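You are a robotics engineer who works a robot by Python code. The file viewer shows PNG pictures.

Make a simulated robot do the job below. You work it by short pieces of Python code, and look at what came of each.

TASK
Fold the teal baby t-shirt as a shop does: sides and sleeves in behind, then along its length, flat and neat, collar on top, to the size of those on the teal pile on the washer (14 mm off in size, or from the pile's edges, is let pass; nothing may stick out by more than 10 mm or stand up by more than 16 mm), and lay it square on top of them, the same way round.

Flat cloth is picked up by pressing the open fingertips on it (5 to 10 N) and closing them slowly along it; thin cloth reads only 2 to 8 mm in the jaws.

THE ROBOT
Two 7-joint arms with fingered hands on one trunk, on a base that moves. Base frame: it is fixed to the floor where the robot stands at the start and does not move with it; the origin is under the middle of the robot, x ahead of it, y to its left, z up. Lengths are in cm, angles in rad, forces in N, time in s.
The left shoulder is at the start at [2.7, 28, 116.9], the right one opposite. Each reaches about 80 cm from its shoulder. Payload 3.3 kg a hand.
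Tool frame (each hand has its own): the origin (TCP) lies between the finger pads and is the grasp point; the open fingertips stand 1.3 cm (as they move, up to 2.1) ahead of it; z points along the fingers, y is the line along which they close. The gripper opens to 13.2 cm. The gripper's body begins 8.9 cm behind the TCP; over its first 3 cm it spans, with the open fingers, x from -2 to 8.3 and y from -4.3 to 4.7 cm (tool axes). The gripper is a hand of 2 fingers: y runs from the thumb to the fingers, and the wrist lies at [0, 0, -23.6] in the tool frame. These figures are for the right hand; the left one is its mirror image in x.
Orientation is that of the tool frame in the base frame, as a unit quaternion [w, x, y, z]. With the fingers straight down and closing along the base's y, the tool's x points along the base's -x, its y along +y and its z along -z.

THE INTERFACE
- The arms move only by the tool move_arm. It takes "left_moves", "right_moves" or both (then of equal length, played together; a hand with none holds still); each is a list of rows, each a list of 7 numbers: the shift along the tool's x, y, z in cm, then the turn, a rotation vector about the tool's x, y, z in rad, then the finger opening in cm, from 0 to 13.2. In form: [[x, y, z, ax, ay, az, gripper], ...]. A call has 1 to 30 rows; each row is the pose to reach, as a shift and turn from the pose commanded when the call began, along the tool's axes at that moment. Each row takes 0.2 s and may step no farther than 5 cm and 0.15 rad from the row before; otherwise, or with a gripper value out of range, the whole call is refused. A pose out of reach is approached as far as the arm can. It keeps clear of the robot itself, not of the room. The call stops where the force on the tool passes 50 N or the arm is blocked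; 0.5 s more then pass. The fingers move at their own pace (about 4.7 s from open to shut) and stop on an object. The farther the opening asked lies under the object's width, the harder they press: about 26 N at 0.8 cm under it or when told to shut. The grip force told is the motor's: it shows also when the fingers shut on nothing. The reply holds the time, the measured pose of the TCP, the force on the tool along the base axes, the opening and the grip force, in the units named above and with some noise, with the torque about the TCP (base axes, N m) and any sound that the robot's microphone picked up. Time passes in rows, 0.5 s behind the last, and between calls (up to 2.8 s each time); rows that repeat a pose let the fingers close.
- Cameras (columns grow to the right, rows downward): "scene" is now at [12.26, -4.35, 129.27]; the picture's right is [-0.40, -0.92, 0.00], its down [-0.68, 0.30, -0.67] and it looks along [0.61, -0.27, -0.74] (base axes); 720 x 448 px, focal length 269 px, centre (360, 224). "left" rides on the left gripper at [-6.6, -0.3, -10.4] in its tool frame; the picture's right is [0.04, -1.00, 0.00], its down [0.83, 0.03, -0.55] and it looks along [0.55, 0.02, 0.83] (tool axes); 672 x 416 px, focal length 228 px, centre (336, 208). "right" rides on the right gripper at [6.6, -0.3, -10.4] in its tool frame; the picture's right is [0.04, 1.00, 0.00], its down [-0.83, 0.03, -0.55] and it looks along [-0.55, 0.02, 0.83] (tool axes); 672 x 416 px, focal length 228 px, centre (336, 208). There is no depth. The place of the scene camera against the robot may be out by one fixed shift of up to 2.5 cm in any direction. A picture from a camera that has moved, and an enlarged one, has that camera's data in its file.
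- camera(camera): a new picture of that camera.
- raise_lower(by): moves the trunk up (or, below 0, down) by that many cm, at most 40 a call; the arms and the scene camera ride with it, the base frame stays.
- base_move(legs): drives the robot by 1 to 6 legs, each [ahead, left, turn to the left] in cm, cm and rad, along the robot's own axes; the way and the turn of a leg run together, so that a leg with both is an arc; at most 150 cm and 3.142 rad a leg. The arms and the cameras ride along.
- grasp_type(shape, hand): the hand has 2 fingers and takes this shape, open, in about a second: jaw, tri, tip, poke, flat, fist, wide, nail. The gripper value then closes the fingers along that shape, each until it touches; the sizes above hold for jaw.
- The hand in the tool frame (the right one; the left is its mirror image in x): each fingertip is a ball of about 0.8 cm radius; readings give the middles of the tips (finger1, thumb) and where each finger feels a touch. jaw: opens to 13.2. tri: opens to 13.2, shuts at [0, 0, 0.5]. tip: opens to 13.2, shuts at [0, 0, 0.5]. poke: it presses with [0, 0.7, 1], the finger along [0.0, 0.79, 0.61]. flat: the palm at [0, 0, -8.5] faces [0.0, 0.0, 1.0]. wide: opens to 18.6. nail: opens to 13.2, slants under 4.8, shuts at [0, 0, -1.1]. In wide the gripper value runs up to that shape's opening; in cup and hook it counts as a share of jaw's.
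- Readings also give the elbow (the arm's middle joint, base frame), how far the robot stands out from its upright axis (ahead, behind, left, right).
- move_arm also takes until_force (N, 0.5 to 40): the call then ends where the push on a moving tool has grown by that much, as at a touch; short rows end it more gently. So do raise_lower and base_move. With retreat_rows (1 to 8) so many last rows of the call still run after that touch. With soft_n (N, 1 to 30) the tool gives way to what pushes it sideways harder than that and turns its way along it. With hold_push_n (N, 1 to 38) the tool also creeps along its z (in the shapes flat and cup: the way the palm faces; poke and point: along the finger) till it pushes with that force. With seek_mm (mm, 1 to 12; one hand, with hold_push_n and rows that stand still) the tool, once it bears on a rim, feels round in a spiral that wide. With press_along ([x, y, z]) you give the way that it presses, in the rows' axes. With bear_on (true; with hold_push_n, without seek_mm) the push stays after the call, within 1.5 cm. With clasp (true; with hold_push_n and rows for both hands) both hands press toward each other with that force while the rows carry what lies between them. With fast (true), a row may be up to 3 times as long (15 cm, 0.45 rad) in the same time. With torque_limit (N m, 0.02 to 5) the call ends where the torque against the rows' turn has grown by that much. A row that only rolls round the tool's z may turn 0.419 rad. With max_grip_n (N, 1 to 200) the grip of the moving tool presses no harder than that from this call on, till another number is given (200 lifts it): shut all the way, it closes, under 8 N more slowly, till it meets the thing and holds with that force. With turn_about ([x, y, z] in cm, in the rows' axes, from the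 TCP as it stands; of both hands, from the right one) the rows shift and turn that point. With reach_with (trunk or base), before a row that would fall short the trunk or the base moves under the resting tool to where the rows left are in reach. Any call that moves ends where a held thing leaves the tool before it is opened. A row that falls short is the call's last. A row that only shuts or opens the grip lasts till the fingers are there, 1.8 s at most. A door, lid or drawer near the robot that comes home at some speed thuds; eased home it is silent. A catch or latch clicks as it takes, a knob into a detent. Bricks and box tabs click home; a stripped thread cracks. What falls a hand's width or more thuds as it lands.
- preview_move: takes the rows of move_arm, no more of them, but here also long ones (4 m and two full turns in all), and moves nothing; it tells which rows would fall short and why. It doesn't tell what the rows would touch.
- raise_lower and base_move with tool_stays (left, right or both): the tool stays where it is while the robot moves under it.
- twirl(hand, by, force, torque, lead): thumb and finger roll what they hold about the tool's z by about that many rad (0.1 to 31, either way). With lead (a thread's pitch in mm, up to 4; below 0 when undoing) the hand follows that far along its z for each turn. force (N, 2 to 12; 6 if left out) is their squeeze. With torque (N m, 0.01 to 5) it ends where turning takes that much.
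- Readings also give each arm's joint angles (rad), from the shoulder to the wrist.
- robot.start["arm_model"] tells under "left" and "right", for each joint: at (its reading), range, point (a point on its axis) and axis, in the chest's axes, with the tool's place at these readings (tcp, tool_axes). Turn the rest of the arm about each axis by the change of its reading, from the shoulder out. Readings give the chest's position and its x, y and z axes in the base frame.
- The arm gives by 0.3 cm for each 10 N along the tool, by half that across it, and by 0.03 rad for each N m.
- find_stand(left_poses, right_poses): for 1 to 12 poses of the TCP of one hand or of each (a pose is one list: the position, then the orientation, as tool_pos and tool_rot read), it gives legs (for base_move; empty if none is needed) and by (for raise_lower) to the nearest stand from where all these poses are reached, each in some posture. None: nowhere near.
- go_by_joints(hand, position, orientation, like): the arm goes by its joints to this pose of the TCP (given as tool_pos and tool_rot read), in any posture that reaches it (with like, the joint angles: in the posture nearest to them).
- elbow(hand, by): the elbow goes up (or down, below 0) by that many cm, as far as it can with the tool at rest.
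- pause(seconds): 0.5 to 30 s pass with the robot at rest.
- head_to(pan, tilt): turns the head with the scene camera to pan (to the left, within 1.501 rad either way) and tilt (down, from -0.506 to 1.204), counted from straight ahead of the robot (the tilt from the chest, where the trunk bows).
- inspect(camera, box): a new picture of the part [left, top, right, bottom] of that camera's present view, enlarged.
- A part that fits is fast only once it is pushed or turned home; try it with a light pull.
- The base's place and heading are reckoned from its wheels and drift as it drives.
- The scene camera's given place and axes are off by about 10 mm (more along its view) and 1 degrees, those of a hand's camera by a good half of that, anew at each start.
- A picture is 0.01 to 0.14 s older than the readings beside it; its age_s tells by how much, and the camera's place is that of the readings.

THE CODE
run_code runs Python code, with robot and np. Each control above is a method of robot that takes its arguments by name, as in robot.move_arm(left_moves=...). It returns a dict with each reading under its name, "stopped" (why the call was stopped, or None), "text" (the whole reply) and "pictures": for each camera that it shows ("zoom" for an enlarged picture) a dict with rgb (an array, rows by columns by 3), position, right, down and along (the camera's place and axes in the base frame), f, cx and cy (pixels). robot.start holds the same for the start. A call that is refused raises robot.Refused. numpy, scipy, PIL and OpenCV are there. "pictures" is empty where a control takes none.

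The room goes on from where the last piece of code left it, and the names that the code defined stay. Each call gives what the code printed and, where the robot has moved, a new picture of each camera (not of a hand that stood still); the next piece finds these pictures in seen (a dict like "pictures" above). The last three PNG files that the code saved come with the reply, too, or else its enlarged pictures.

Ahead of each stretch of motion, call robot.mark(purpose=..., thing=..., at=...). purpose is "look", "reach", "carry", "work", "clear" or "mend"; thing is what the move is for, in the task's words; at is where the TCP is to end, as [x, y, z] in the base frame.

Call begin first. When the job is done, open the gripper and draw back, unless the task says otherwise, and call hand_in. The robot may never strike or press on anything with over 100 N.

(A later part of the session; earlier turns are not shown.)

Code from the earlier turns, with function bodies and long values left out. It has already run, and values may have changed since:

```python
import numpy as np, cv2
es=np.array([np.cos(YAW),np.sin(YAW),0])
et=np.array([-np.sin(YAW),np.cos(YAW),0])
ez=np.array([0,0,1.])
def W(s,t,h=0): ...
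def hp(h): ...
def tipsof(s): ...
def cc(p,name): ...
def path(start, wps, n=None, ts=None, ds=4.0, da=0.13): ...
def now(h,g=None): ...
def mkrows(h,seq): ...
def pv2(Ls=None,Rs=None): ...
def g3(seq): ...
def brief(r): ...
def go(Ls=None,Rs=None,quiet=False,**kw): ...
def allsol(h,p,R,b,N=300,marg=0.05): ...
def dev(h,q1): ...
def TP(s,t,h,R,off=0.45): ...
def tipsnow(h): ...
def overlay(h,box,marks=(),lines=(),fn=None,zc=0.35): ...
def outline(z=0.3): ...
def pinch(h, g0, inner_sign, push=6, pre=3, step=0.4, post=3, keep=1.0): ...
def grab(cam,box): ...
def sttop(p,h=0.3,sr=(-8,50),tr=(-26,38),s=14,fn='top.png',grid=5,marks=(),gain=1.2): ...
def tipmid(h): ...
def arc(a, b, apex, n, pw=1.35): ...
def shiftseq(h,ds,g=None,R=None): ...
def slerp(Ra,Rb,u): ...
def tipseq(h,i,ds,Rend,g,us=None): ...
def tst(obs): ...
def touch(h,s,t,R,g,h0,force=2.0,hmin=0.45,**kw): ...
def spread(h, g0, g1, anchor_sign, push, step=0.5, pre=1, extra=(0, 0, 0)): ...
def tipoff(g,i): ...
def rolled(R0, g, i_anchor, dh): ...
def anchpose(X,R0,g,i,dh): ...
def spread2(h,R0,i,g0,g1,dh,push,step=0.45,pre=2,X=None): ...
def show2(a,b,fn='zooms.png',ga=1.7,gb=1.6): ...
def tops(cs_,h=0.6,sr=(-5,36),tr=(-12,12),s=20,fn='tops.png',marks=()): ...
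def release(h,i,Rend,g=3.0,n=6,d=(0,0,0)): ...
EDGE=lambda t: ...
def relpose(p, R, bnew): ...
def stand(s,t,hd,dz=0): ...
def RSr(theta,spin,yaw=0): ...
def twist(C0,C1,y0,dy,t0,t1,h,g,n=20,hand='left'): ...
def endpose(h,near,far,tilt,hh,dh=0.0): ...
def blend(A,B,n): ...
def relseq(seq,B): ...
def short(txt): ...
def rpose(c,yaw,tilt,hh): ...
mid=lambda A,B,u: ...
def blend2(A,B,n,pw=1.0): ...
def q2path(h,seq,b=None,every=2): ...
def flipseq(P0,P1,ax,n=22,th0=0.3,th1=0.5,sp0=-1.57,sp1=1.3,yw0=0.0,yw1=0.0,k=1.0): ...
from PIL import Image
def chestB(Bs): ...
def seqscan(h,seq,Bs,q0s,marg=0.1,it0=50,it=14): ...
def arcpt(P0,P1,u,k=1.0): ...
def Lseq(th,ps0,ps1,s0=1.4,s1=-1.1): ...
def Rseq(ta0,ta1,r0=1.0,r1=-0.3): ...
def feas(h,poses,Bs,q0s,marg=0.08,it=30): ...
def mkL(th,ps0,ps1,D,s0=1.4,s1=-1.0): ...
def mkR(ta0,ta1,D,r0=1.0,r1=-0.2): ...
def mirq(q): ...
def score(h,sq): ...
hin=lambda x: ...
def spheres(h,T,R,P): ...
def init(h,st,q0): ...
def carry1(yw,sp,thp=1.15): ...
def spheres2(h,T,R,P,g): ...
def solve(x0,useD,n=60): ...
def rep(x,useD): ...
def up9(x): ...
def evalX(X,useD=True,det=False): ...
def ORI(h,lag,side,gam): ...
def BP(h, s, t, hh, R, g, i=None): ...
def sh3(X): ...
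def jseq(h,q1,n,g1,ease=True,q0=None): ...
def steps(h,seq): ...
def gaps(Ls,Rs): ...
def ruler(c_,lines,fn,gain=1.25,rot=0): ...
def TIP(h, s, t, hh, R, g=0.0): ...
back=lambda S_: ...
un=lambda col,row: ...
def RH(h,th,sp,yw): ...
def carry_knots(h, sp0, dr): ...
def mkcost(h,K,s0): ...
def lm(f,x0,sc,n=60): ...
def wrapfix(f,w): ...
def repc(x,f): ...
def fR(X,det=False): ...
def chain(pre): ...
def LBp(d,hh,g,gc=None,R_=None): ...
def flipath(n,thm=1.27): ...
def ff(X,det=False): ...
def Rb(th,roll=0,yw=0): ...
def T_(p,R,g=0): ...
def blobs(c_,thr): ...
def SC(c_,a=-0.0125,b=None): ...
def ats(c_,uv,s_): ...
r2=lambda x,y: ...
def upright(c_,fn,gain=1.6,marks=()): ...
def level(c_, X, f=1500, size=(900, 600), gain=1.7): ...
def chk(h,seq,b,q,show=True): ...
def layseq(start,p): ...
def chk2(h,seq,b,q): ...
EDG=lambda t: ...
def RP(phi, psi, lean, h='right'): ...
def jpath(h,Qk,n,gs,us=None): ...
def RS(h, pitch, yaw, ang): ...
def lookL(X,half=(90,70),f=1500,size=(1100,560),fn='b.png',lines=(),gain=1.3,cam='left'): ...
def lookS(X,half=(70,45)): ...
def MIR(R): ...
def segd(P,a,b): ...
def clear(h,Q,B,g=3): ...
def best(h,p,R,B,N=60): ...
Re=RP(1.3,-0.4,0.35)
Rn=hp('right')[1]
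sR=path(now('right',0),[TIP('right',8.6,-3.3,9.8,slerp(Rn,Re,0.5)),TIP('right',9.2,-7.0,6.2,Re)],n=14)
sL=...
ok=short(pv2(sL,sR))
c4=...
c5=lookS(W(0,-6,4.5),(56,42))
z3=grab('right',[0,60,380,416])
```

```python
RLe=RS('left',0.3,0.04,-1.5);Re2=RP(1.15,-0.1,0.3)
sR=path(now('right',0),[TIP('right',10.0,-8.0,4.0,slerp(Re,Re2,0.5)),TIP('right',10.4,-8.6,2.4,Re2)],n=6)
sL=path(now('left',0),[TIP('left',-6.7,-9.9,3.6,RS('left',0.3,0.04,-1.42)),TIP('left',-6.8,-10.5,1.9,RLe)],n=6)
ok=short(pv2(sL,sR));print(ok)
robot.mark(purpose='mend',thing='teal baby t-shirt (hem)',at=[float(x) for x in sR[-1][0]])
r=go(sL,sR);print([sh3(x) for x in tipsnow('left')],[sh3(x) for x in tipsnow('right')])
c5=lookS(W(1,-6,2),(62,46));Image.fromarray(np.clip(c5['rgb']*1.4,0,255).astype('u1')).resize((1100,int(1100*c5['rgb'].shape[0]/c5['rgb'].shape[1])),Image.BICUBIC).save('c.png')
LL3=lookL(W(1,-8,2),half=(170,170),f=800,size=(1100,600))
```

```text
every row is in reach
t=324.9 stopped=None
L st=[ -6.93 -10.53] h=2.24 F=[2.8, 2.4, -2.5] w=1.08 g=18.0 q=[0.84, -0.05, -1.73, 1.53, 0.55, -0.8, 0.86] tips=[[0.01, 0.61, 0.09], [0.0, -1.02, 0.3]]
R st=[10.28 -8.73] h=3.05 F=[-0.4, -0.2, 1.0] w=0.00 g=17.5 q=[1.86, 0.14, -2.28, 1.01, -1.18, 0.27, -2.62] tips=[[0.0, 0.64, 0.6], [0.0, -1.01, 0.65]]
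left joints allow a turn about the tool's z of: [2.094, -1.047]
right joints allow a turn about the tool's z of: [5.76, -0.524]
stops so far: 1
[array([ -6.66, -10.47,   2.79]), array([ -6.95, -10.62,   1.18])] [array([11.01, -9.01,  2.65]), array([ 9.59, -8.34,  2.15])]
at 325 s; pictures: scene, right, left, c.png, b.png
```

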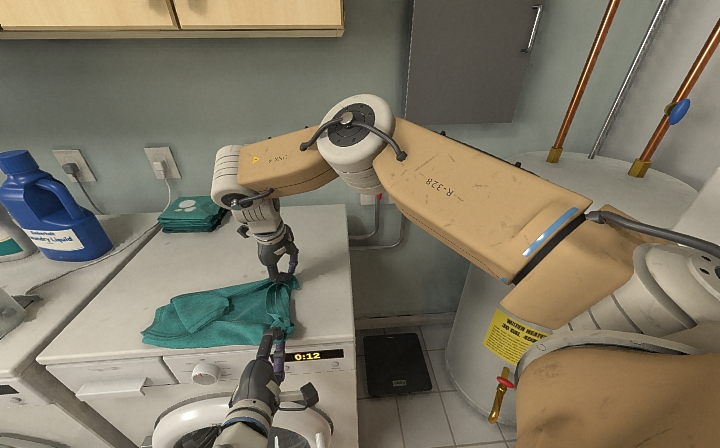

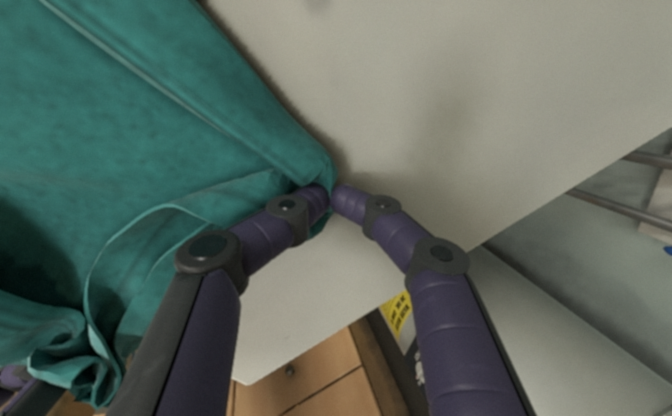

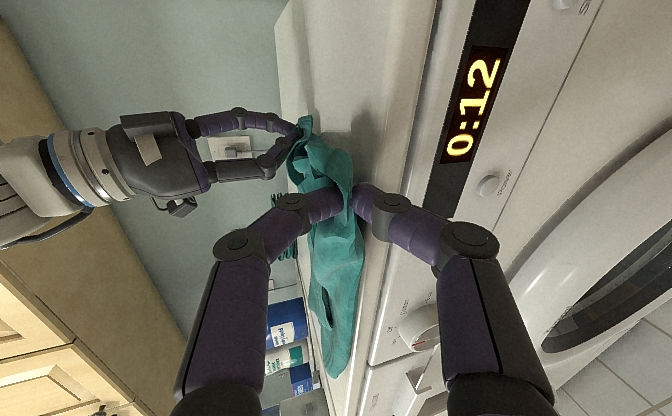

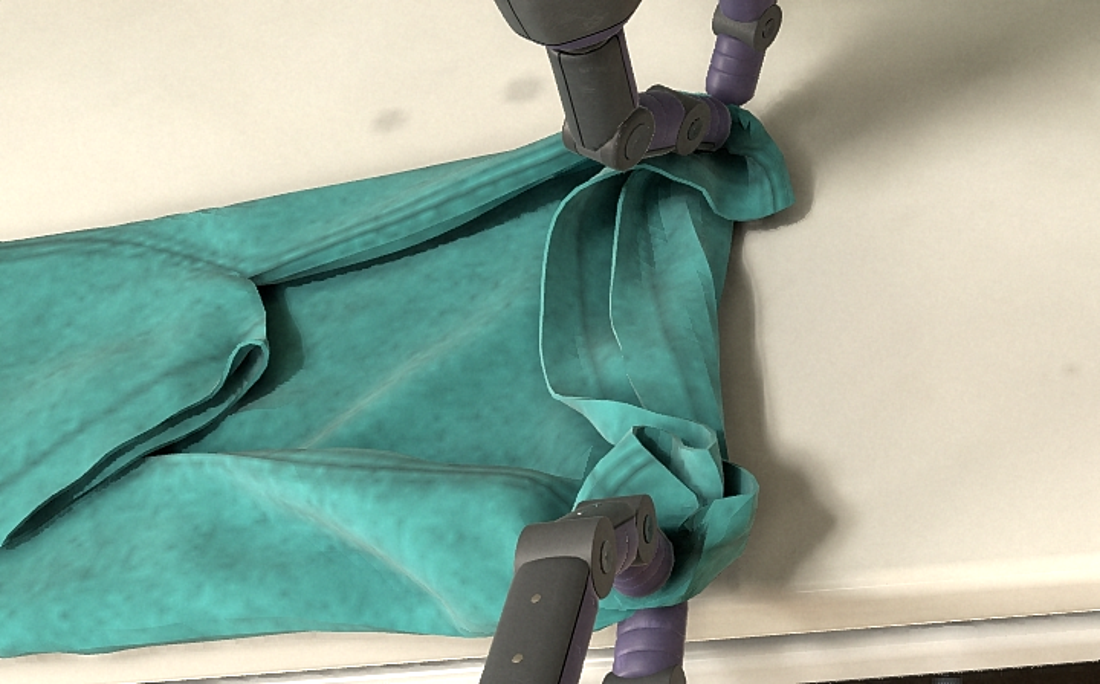

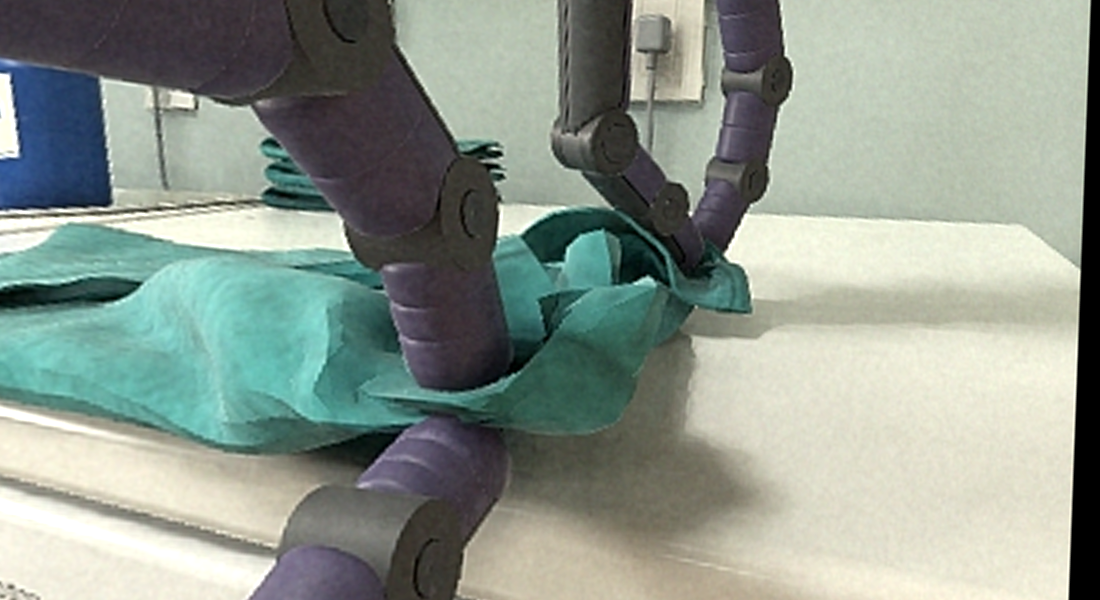

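```python
p0,Rn=hp('right')
Rw=RP(0.3,0.9,0.35)
sR=[(p0,Rn,1.3),(p0+0.2*ez,Rn,2.0),(p0+0.8*ez,Rn,2.4),(p0+2.2*ez,Rn,2.5)]
sR+=path(sR[-1],[T_((9.3,-9.2,8),slerp(Rn,Rw,0.35),2.8),T_((6,-9.5,10.5),Rw,3.2)],n=8)
print(short(pv2(None,sR)),steps('right',sR))
robot.mark(purpose='mend',thing='teal baby t-shirt (hem)',at=[float(x) for x in sR[-1][0]])
r=go(None,sR)
c5=lookS(W(1,-7,2),(62,46));Image.fromarray(np.clip(c5['rgb']*1.4,0,255).astype('u1')).resize((1100,int(1100*c5['rgb'].shape[0]/c5['rgb'].shape[1])),Image.BICUBIC).save('c.png')
LL3=lookL(W(1,-8,2),half=(170,170),f=800,size=(1100,600))
```

```text
every row is in reach (np.float64(1.4), np.float64(0.118))
t=329.1 stopped=None
L st=[ -6.94 -10.52] h=2.22 F=[2.2, 2.2, -2.6] w=1.08 g=18.0 q=[0.84, -0.04, -1.73, 1.53, 0.54, -0.8, 0.86] tips=[[0.01, 0.61, 0.09], [0.0, -1.02, 0.3]]
R st=[ 5.89 -9.64] h=10.87 F=[0.3, -0.1, 0.4] w=3.10 g=0.1 q=[2.01, 0.57, -1.91, 1.62, -1.23, 0.04, -1.61] tips=[[0.04, 2.41, 0.59], [0.0, -2.53, 0.43]]
right joints allow a turn about the tool's z of: [4.712, -1.571]
stops so far: 1
at 329 s; pictures: scene, right, c.png, b.png
```

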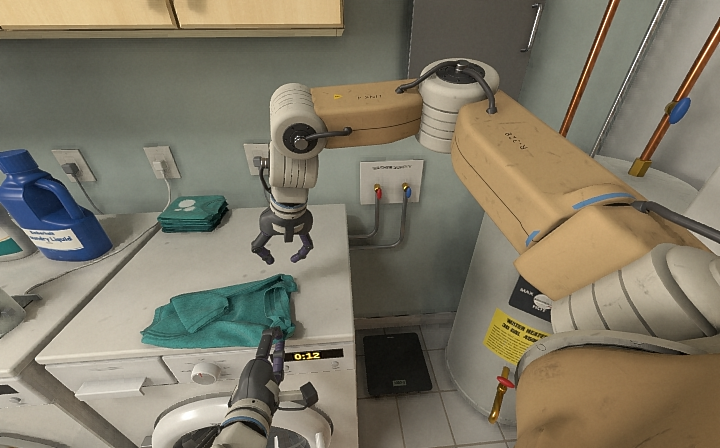

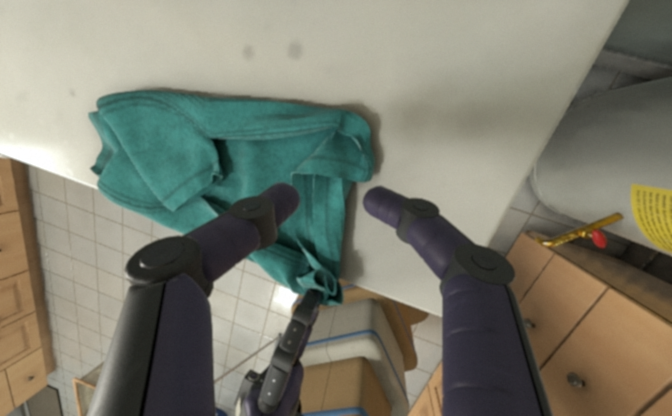

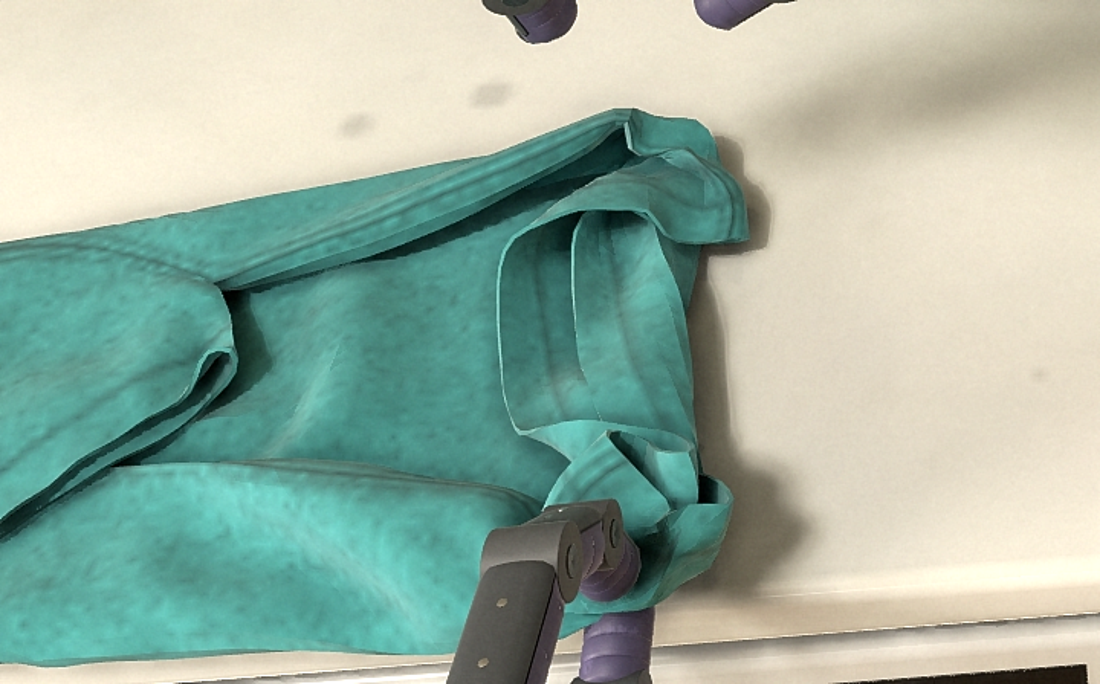

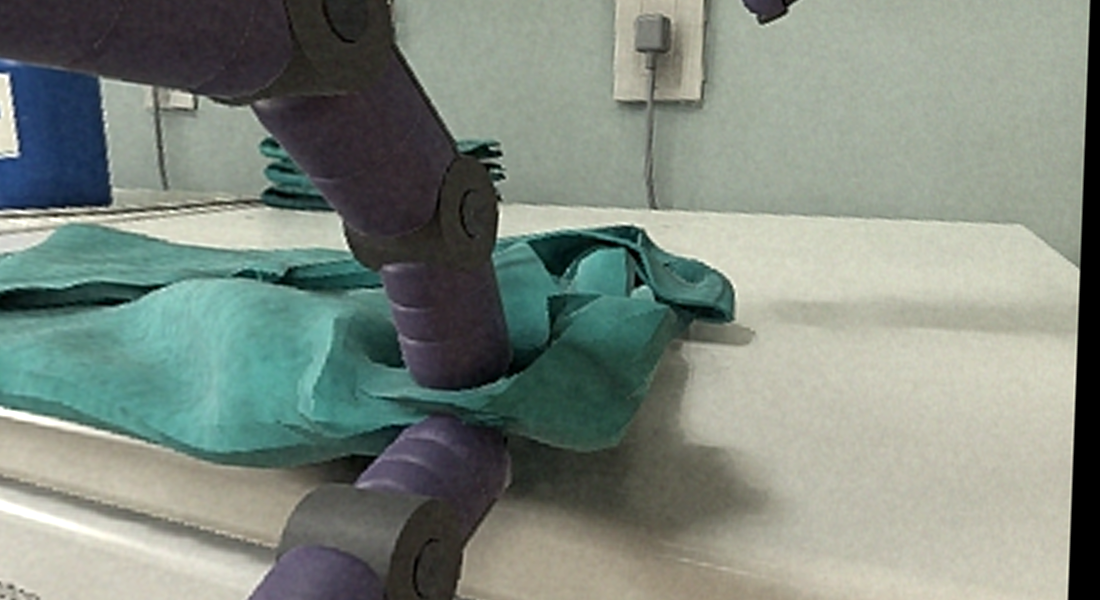

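```python
zR=grab('right',[270,90,400,200]);Image.fromarray(np.clip(zR['rgb']*1.6,0,255).astype('u1')).resize((1100,int(1100*zR['rgb'].shape[0]/zR['rgb'].shape[1])),Image.BICUBIC).save('a.png');print(zR['rgb'].shape)
zR2=grab('right',[260,220,372,320]);Image.fromarray(np.clip(zR2['rgb']*1.7,0,255).astype('u1')).resize((900,int(900*zR2['rgb'].shape[0]/zR2['rgb'].shape[1])),Image.BICUBIC).save('b.png');print(zR2['rgb'].shape,c5['rgb'].shape)
c6=lookS(W(1,-8,2.5),(40,40));Image.fromarray(np.clip(c6['rgb']*1.4,0,255).astype('u1')).resize((900,int(900*c6['rgb'].shape[0]/c6['rgb'].shape[1])),Image.BICUBIC).save('c.png');print(c6['rgb'].shape)
```

```text
(416, 672, 3)
(416, 672, 3) (448, 720, 3)
(448, 720, 3)
at 329 s; pictures: a.png, b.png, c.png
```

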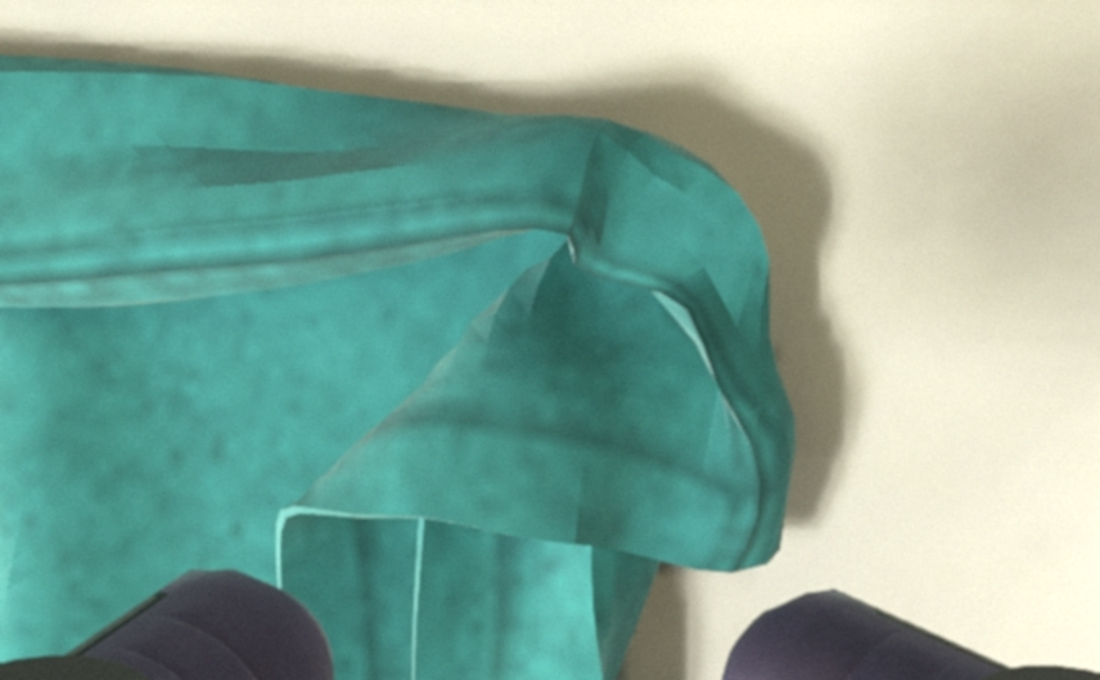

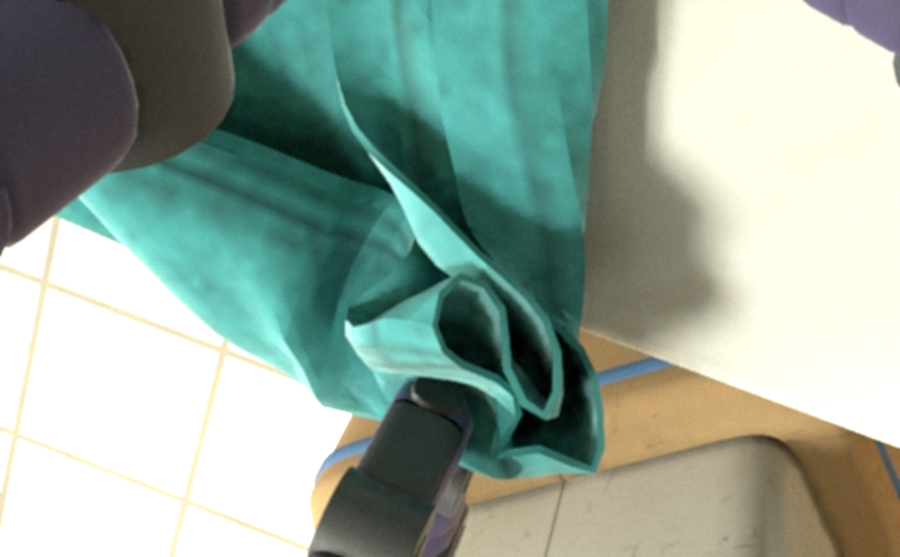

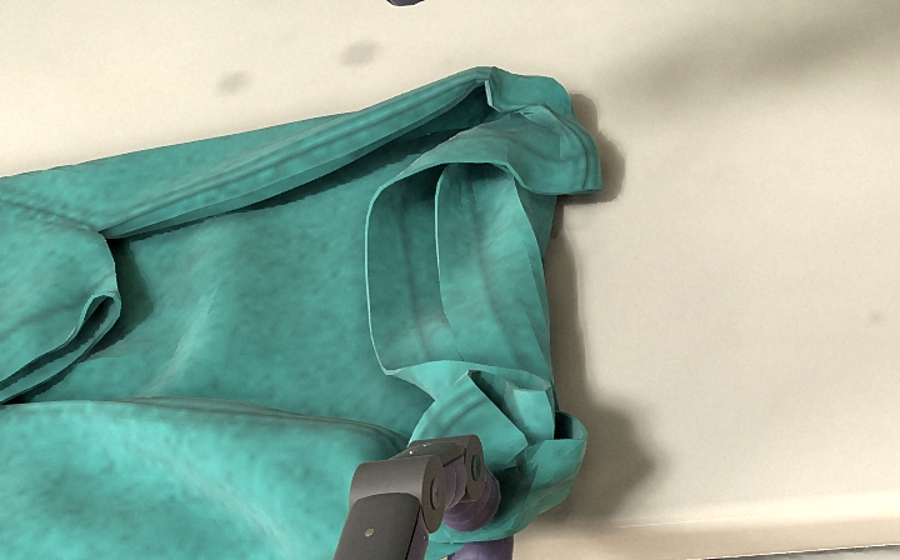

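```python
ka=672/1100;kb=672/900;kc=720/900
for nm,ua,uc in [('far corner',(765,560),(600,190)),('seam mid',(745,410),(585,135)),('seam kink',(572,240),(488,85)),('hem back bend',(285,512),(378,190)),('hem 2',(590,545),(525,190))]:
    print(nm,tst([(zR,ua[0]*ka,ua[1]*ka),(c6,uc[0]*kc,uc[1]*kc)]))
print('near corner',tst([(zR2,445*kb,320*kb),(c6,470*kc,373*kc)]),'outer',tst([(zR2,596*kb,468*kb),(c6,586*kc,440*kc)]))
print(ats(LL3,(733,318),6.3),ats(LL3,(735,290),7.5))
sttop(zR,h=1.7,sr=(0,12),tr=(-15,-1),s=60,fn='a.png',grid=1,gain=1.6)
```

```text
far corner (array([  6.08, -11.18,   0.85]), array([0.09, 0.09]))
seam mid (array([  8.04, -10.21,   1.35]), array([0.24, 0.24]))
seam kink (array([ 9.23, -7.08,  2.58]), array([0.01, 0.01]))
hem back bend (array([ 4.42, -4.69,  2.74]), array([0.13, 0.13]))
hem 2 (array([ 5.45, -8.85,  1.55]), array([0.2, 0.2]))
near corner (array([ -3.58, -10.  ,   4.05]), array([0.05, 0.05])) outer (array([ -5.41, -13.43,   3.56]), array([0.13, 0.13]))
[  6.3  -11.27   0.81] [  7.5  -10.97   1.42]
at 329 s; pictures: a.png
```

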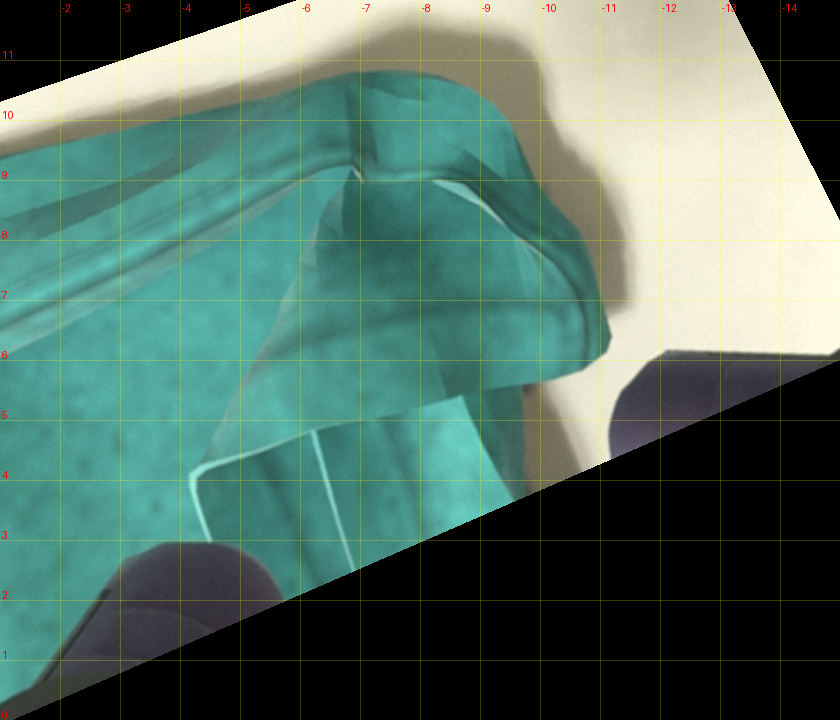

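```python
Rq=RP(0.25,1.35,0.2)
print([(Rq@tipoff(2.4,i)@np.c_[es,et,ez]).round(2) for i in (0,1)])
ib=1 if (Rq@tipoff(2.4,1))@et>(Rq@tipoff(2.4,0))@et else 0
sR=path(now('right'),[BP('right',6.6,-8.9,5.0,Rq,2.5,ib),BP('right',6.7,-8.9,1.65,Rq,2.4,ib)],n=7,ts=[3,7])
print(ib,short(pv2(None,sR)),steps('right',sR))
robot.mark(purpose='mend',thing='teal baby t-shirt (far hem corner)',at=[float(x) for x in sR[-1][0]])
r=go(None,sR,until_force=4);print([sh3(x) for x in tipsnow('right')])
zR=grab('right',[240,120,440,260]);Image.fromarray(np.clip(zR['rgb']*1.6,0,255).astype('u1')).save('a.png')
LL3=lookL(W(7,-10,1.5),half=(60,70),f=2200,size=(1000,500))
c6=lookS(W(6,-9,1.5),(40,28));Image.fromarray(np.clip(c6['rgb']*1.4,0,255).astype('u1')).save('c.png')
```

```text
[array([ 0.51, -1.76, -0.82]), array([-0.49,  2.04, -0.11])]
1 every row is in reach (np.float64(2.45), np.float64(0.069))
t=333.3 stopped=None
L st=[ -6.94 -10.52] h=2.21 F=[2.3, 2.2, -2.5] w=1.08 g=18.1 q=[0.84, -0.04, -1.73, 1.53, 0.54, -0.8, 0.86] tips=[[0.01, 0.61, 0.09], [0.0, -1.02, 0.3]]
R st=[  7.21 -10.91] h=1.70 F=[0.3, -0.2, 0.6] w=2.49 g=0.1 q=[1.8, 0.55, -1.97, 1.33, -1.12, 0.19, -1.79] tips=[[0.06, 2.08, 0.48], [-0.02, -2.14, 0.43]]
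right joints allow a turn about the tool's z of: [4.887, -1.396]
stops so far: 1
[array([  7.82, -12.77,   0.86]), array([ 6.66, -8.79,  1.66])]
at 333 s; pictures: scene, right, a.png, b.png, c.png
```

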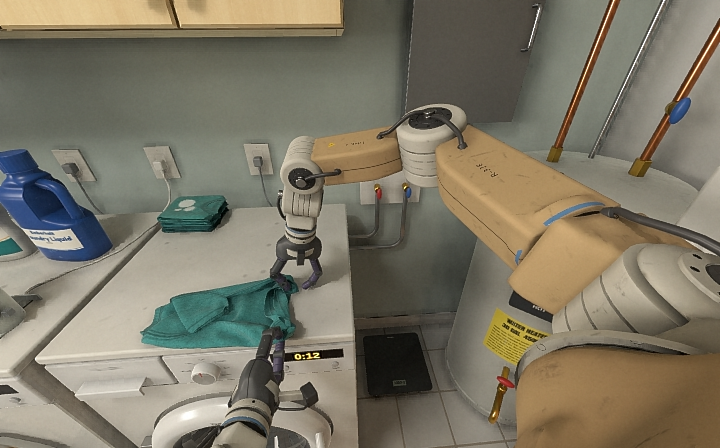

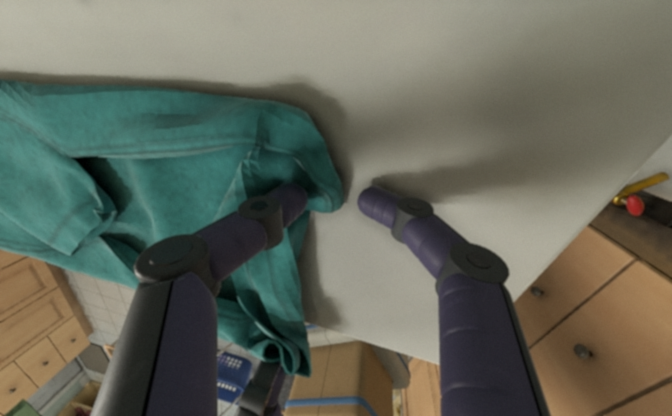

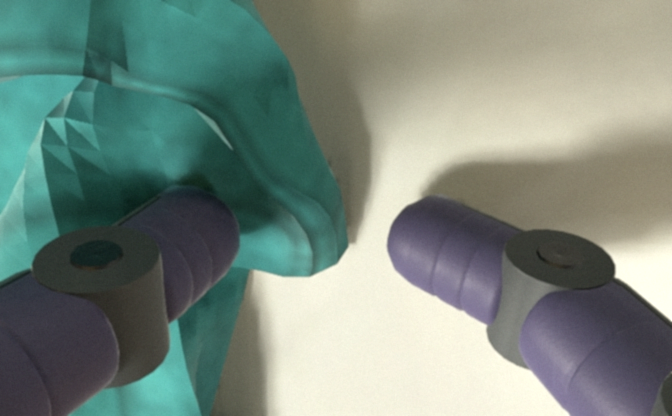

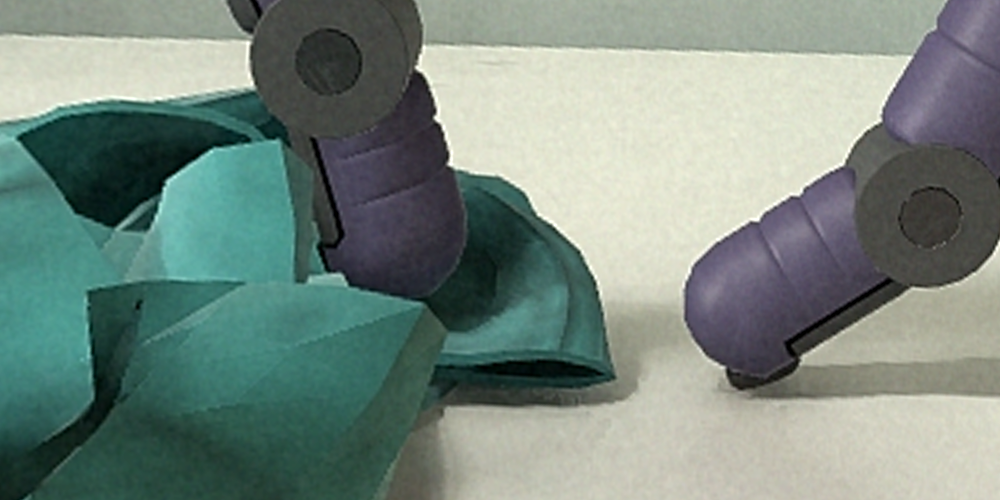

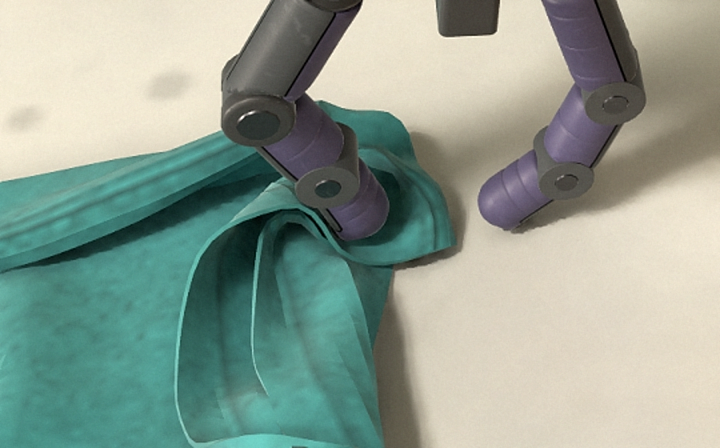

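```python
sR=[BP('right',6.7,-8.9,0.88+0.19*(g_+1.6),Rq,g_,ib) for g_ in (2.0,1.6,1.25)]+[BP('right',6.7,-8.9,0.92+0.19*(g_+1.6),Rq,g_,ib)[:2]+(0,) for g_ in (0.85,0.5,0.25,0.2,0.2,0.2)]
robot.mark(purpose='mend',thing='teal baby t-shirt (far hem corner)',at=[float(x) for x in sR[-1][0]])
r=go(None,sR,max_grip_n=18);print([sh3(x) for x in tipsnow('right')])
zR=grab('right',[240,120,440,260]);Image.fromarray(np.clip(zR['rgb']*1.6,0,255).astype('u1')).save('a.png')
LL3=lookL(W(7,-10,1.5),half=(60,70),f=2200,size=(1000,500))
c6=lookS(W(6,-9,1.5),(40,28));Image.fromarray(np.clip(c6['rgb']*1.4,0,255).astype('u1')).save('c.png')
```

```text
t=335.3 stopped=None
L st=[ -6.94 -10.52] h=2.21 F=[2.2, 2.2, -2.3] w=1.08 g=17.8 q=[0.84, -0.04, -1.73, 1.53, 0.54, -0.8, 0.86] tips=[[0.01, 0.61, 0.09], [0.0, -1.02, 0.3]]
R st=[ 6.91 -9.89] h=1.64 F=[0.0, -0.6, 2.3] w=0.00 g=17.8 q=[1.79, 0.5, -1.97, 1.28, -1.13, 0.2, -1.78] tips=[[-0.01, 0.83, 0.69], [0.02, -0.73, 0.62]]
left_mean force: [2.24, 2.17, -2.37]
right_mean force: [0.07, -0.5, 2.36]
right joints allow a turn about the tool's z of: [4.887, -1.396]
stops so far: 1
[array([  7.13, -10.55,   0.82]), array([ 6.77, -9.07,  1.16])]
at 335 s; pictures: scene, right, a.png, b.png, c.png
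```

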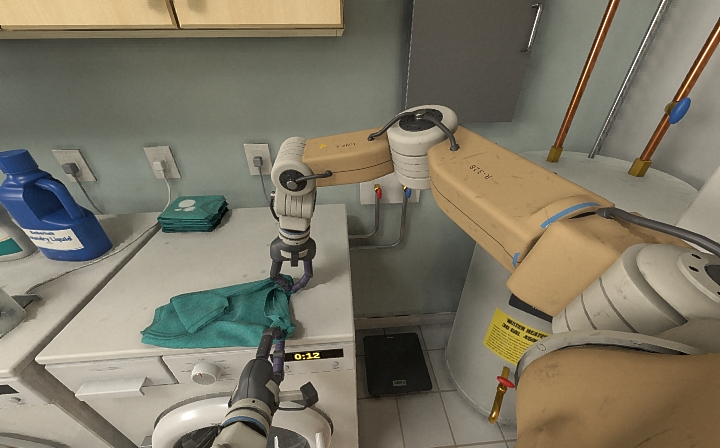

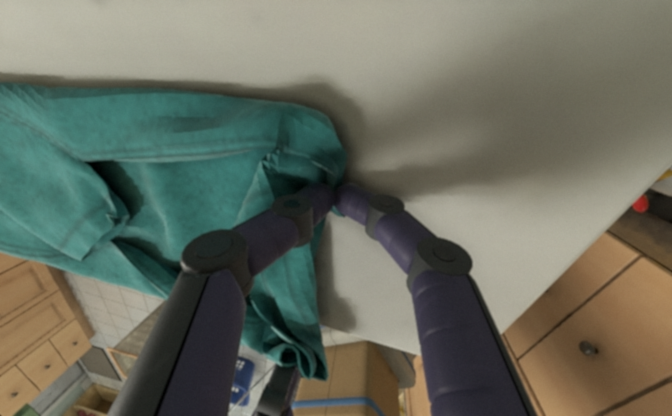

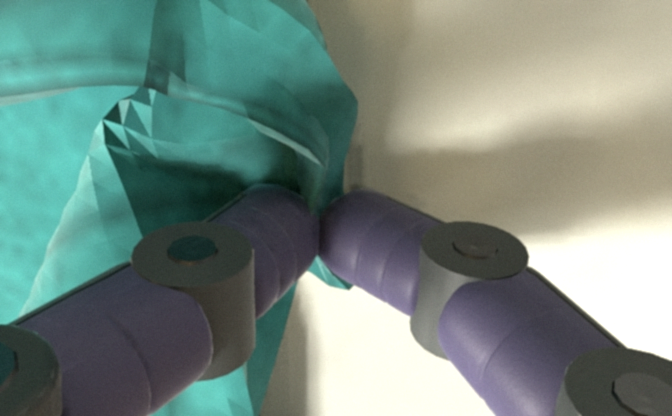

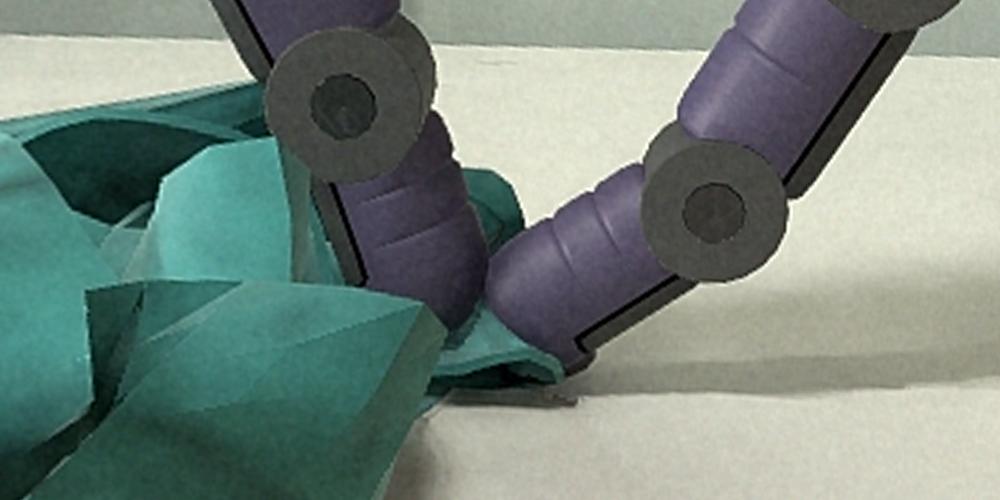

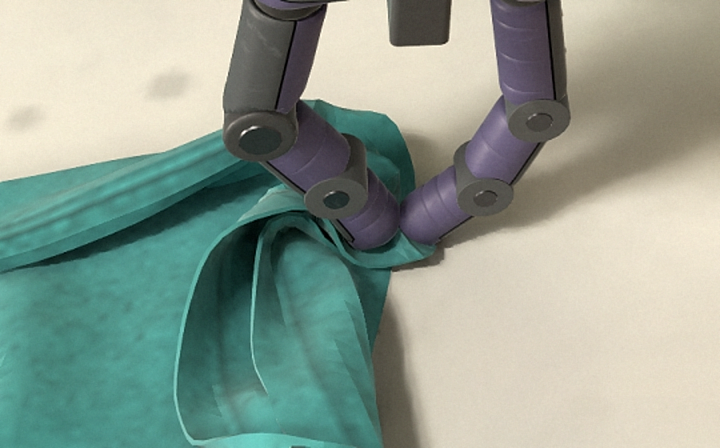

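```python
Rq1=RP(0.5,1.3,0.22)
sR=path(now('right',0),[TIP('right',7.05,-10.0,2.0,Rq),TIP('right',8.2,-11.3,4.2,Rq1)],n=6)
robot.mark(purpose='mend',thing='teal baby t-shirt (far hem corner)',at=[float(x) for x in sR[-1][0]])
r=go(None,sR);print(tipmid('right'))
zR=grab('right',[200,80,480,280]);Image.fromarray(np.clip(zR['rgb']*1.6,0,255).astype('u1')).save('a.png')
LL3=lookL(W(7,-10,2.5),half=(80,90),f=1700,size=(1000,500))
c6=lookS(W(3,-9,1.5),(56,40));Image.fromarray(np.clip(c6['rgb']*1.4,0,255).astype('u1')).save('c.png')
```

```text
t=336.9 stopped=None
L st=[ -6.94 -10.53] h=2.22 F=[2.3, 2.2, -2.4] w=1.08 g=18.4 q=[0.84, -0.04, -1.73, 1.53, 0.54, -0.8, 0.86] tips=[[0.01, 0.61, 0.09], [0.0, -1.02, 0.3]]
R st=[  8.12 -11.42] h=4.76 F=[0.1, -0.2, 0.3] w=0.00 g=17.9 q=[1.89, 0.57, -2.0, 1.36, -1.13, 0.22, -2.03] tips=[[-0.01, 0.83, 0.69], [0.02, -0.73, 0.62]]
right joints allow a turn about the tool's z of: [5.236, -1.222]
stops so far: 1
[  8.18711156 -11.31655108   4.11404545]
at 337 s; pictures: scene, right, a.png, b.png, c.png
```

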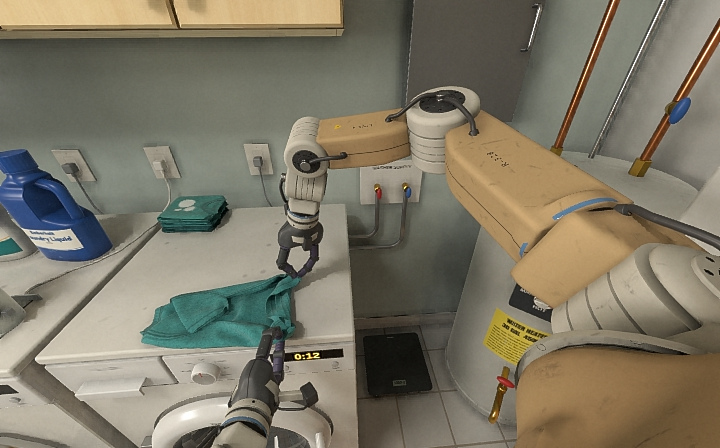

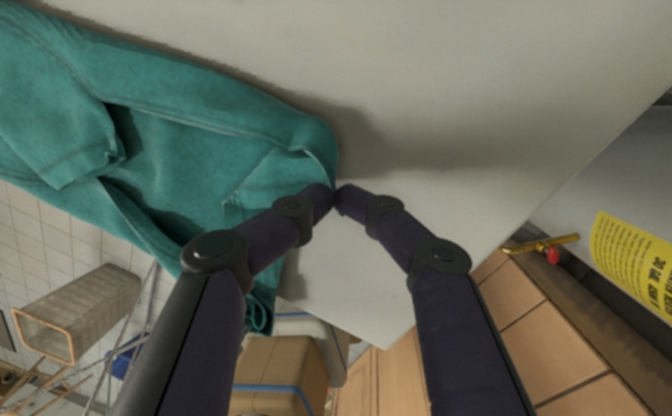

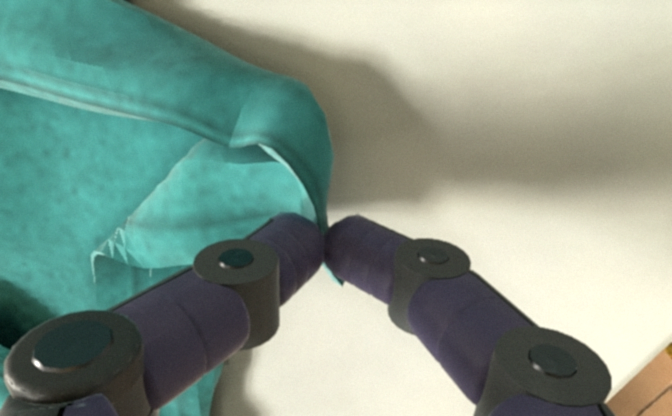

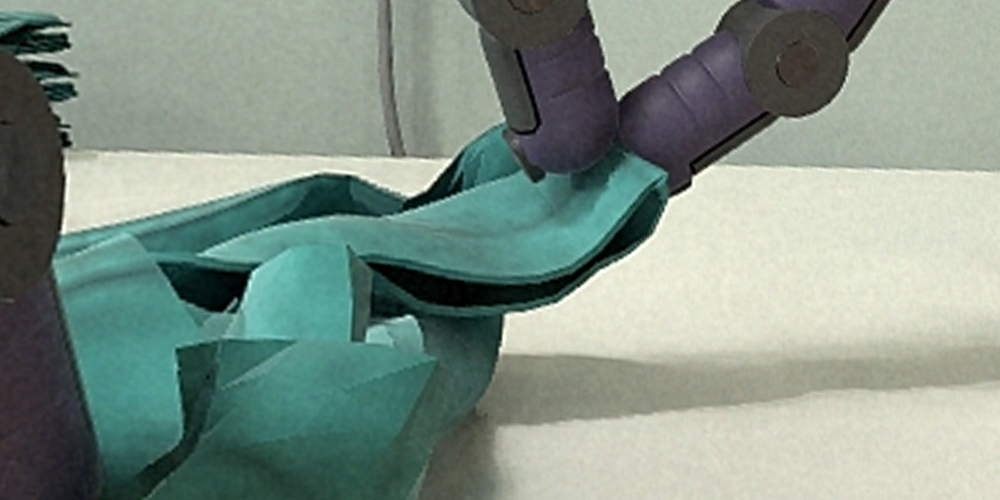

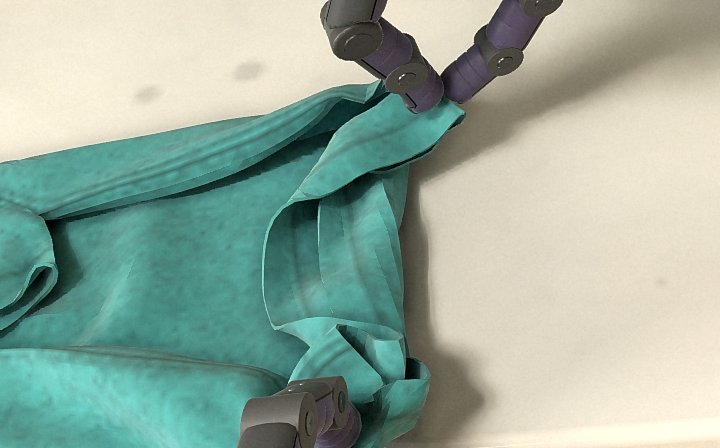

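```python
Rq2=RP(1.4,1.0,0.35)
sR=path(now('right',0),[TIP('right',10.0,-12.8,5.0,slerp(Rq1,Rq2,0.5)),TIP('right',12.0,-14.0,4.2,Rq2)],n=10)
print(short(pv2(None,sR)),steps('right',sR))
robot.mark(purpose='mend',thing='teal baby t-shirt (far hem corner)',at=[float(x) for x in sR[-1][0]])
r=go(None,sR);print(tipmid('right'))
LL3=lookL(W(3,-11,2.5),half=(150,150),f=1000,size=(1000,560))
c6=lookS(W(2,-3,1.5),(100,60));Image.fromarray(np.clip(c6['rgb']*1.3,0,255).astype('u1')).resize((1200,746),Image.BICUBIC).save('c.png')
```

```text
every row is in reach (np.float64(0.56), np.float64(0.092))
t=339.5 stopped=None
L st=[ -6.95 -10.53] h=2.22 F=[2.2, 2.1, -2.6] w=1.08 g=17.5 q=[0.84, -0.04, -1.73, 1.53, 0.54, -0.8, 0.86] tips=[[0.01, 0.61, 0.09], [0.0, -1.02, 0.3]]
R st=[ 11.81 -14.17] h=4.87 F=[0.3, 0.6, 0.5] w=0.00 g=18.2 q=[2.0, 0.72, -2.18, 1.56, -0.94, 0.09, -2.9] tips=[[-0.01, 0.83, 0.69], [0.02, -0.73, 0.62]]
right joints allow a turn about the tool's z of: [6.109, -0.175]
stops so far: 1
[ 11.9796932  -13.98356895   4.26306878]
at 340 s; pictures: scene, right, b.png, c.png
```

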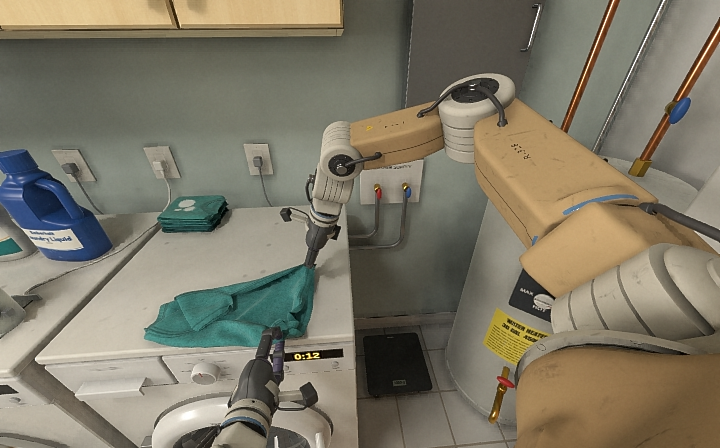

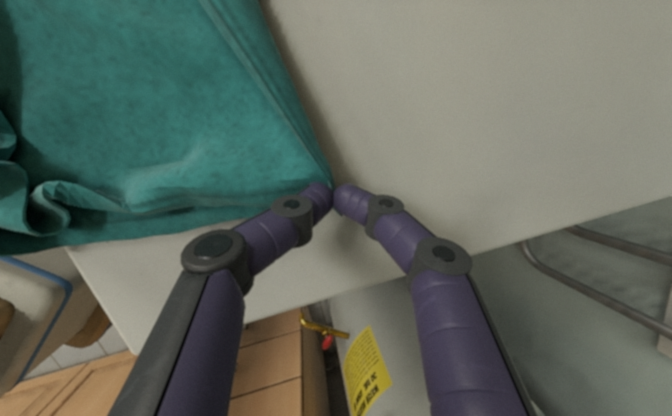

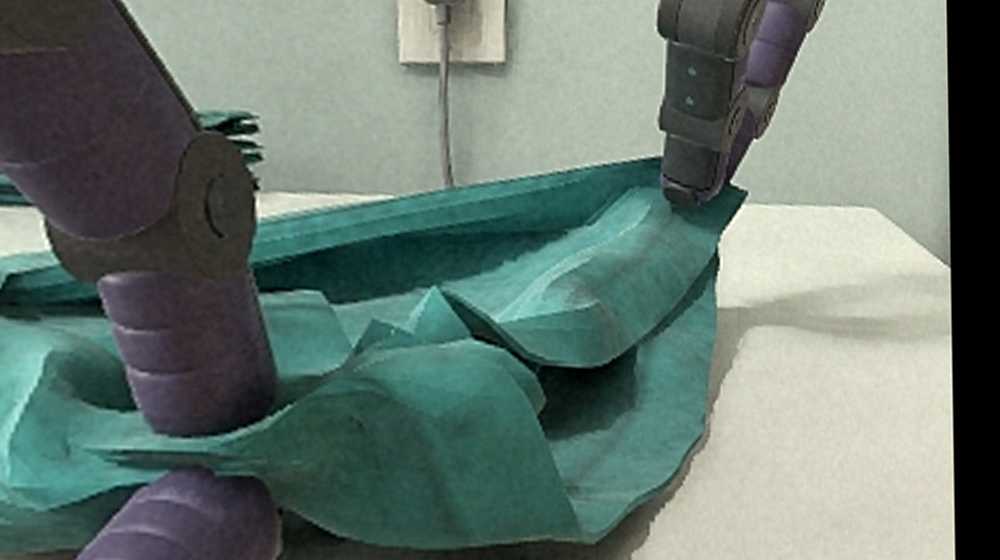

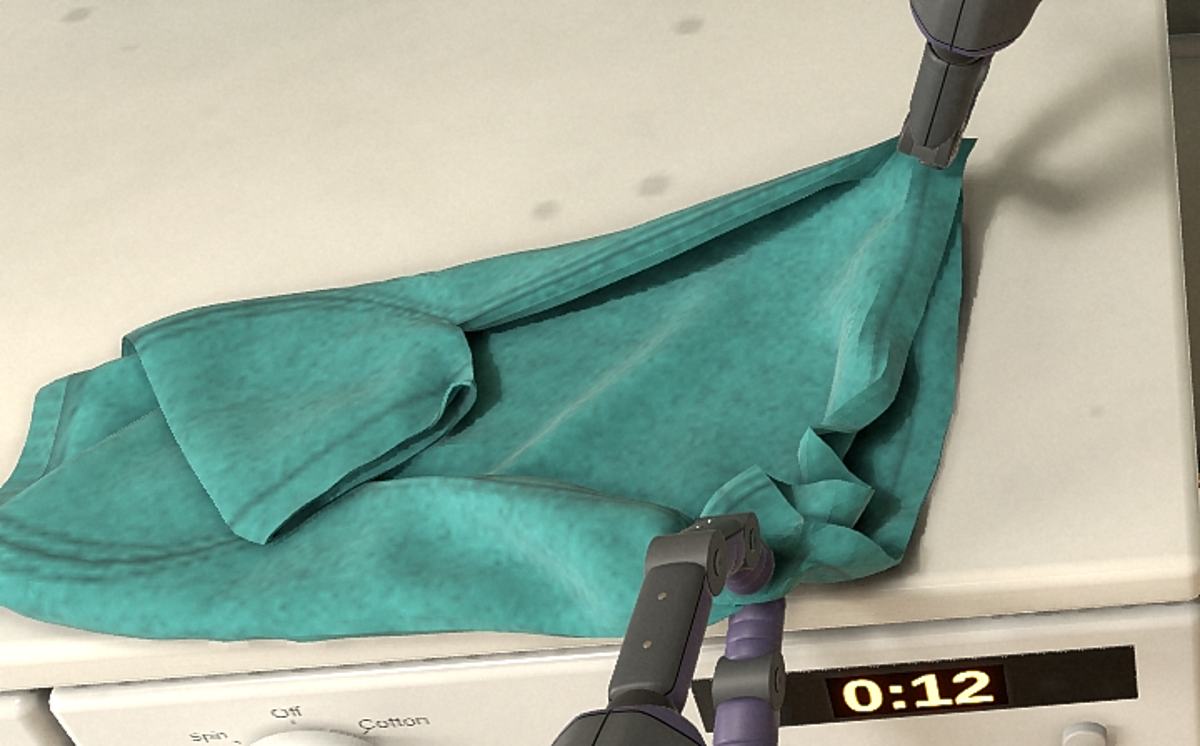

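```python
pl,Rl=hp('left');lo=1;b_=sh3(tipsnow('left')[lo]);print(b_)
sL=[BP('left',b_[0]-ds,b_[1],b_[2]-dh,Rl,g_,lo) for g_,ds,dh in ((1.4,0,0.15),(2.0,0.2,0.35),(2.5,0.6,0.6),(2.8,1.3,1.0),(3.0,2.5,1.0))]
RLw=RS('left',0.5,-0.05,-1.1)
sL+=path(sL[-1],[T_((-12.5,-10.5,4.5),slerp(Rl,RLw,0.5),3.0),T_((-13,-10.5,7),RLw,3.0)],n=4)
print(short(pv2(sL,None)),steps('left',sL))
robot.mark(purpose='mend',thing='teal baby t-shirt (near hem corner)',at=[float(x) for x in sL[-1][0]])
r=go(sL,None);print(tipmid('left'))
LL3=lookL(W(-3,-11,2),half=(130,130),f=1200,size=(1000,600))
c6=lookS(W(-1,-8,1.5),(60,45));Image.fromarray(np.clip(c6['rgb']*1.3,0,255).astype('u1')).resize((1200,746),Image.BICUBIC).save('c.png')
zR=grab('right',[0,100,200,300]);Image.fromarray(np.clip(zR['rgb']*1.7,0,255).astype('u1')).save('a.png')
```

```text
[ -6.97 -10.61   1.16]
every row is in reach (np.float64(2.6), np.float64(0.104))
t=342.0 stopped=None
L st=[-13.42 -10.39] h=7.23 F=[2.2, 2.1, -1.6] w=2.89 g=0.1 q=[0.63, 0.07, -1.21, 1.99, -0.1, -1.16, 1.19] tips=[[-0.02, 2.28, 0.64], [0.0, -2.37, 0.5]]
R st=[ 11.8  -14.15] h=4.86 F=[0.2, 0.0, 0.3] w=0.00 g=17.7 q=[1.99, 0.72, -2.18, 1.55, -0.93, 0.09, -2.9] tips=[[-0.01, 0.83, 0.69], [0.02, -0.73, 0.62]]
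left joints allow a turn about the tool's z of: [3.665, -1.047]
stops so far: 1
[-12.93862627 -10.44738881   6.92737236]
at 342 s; pictures: scene, left, b.png, c.png, a.png
```

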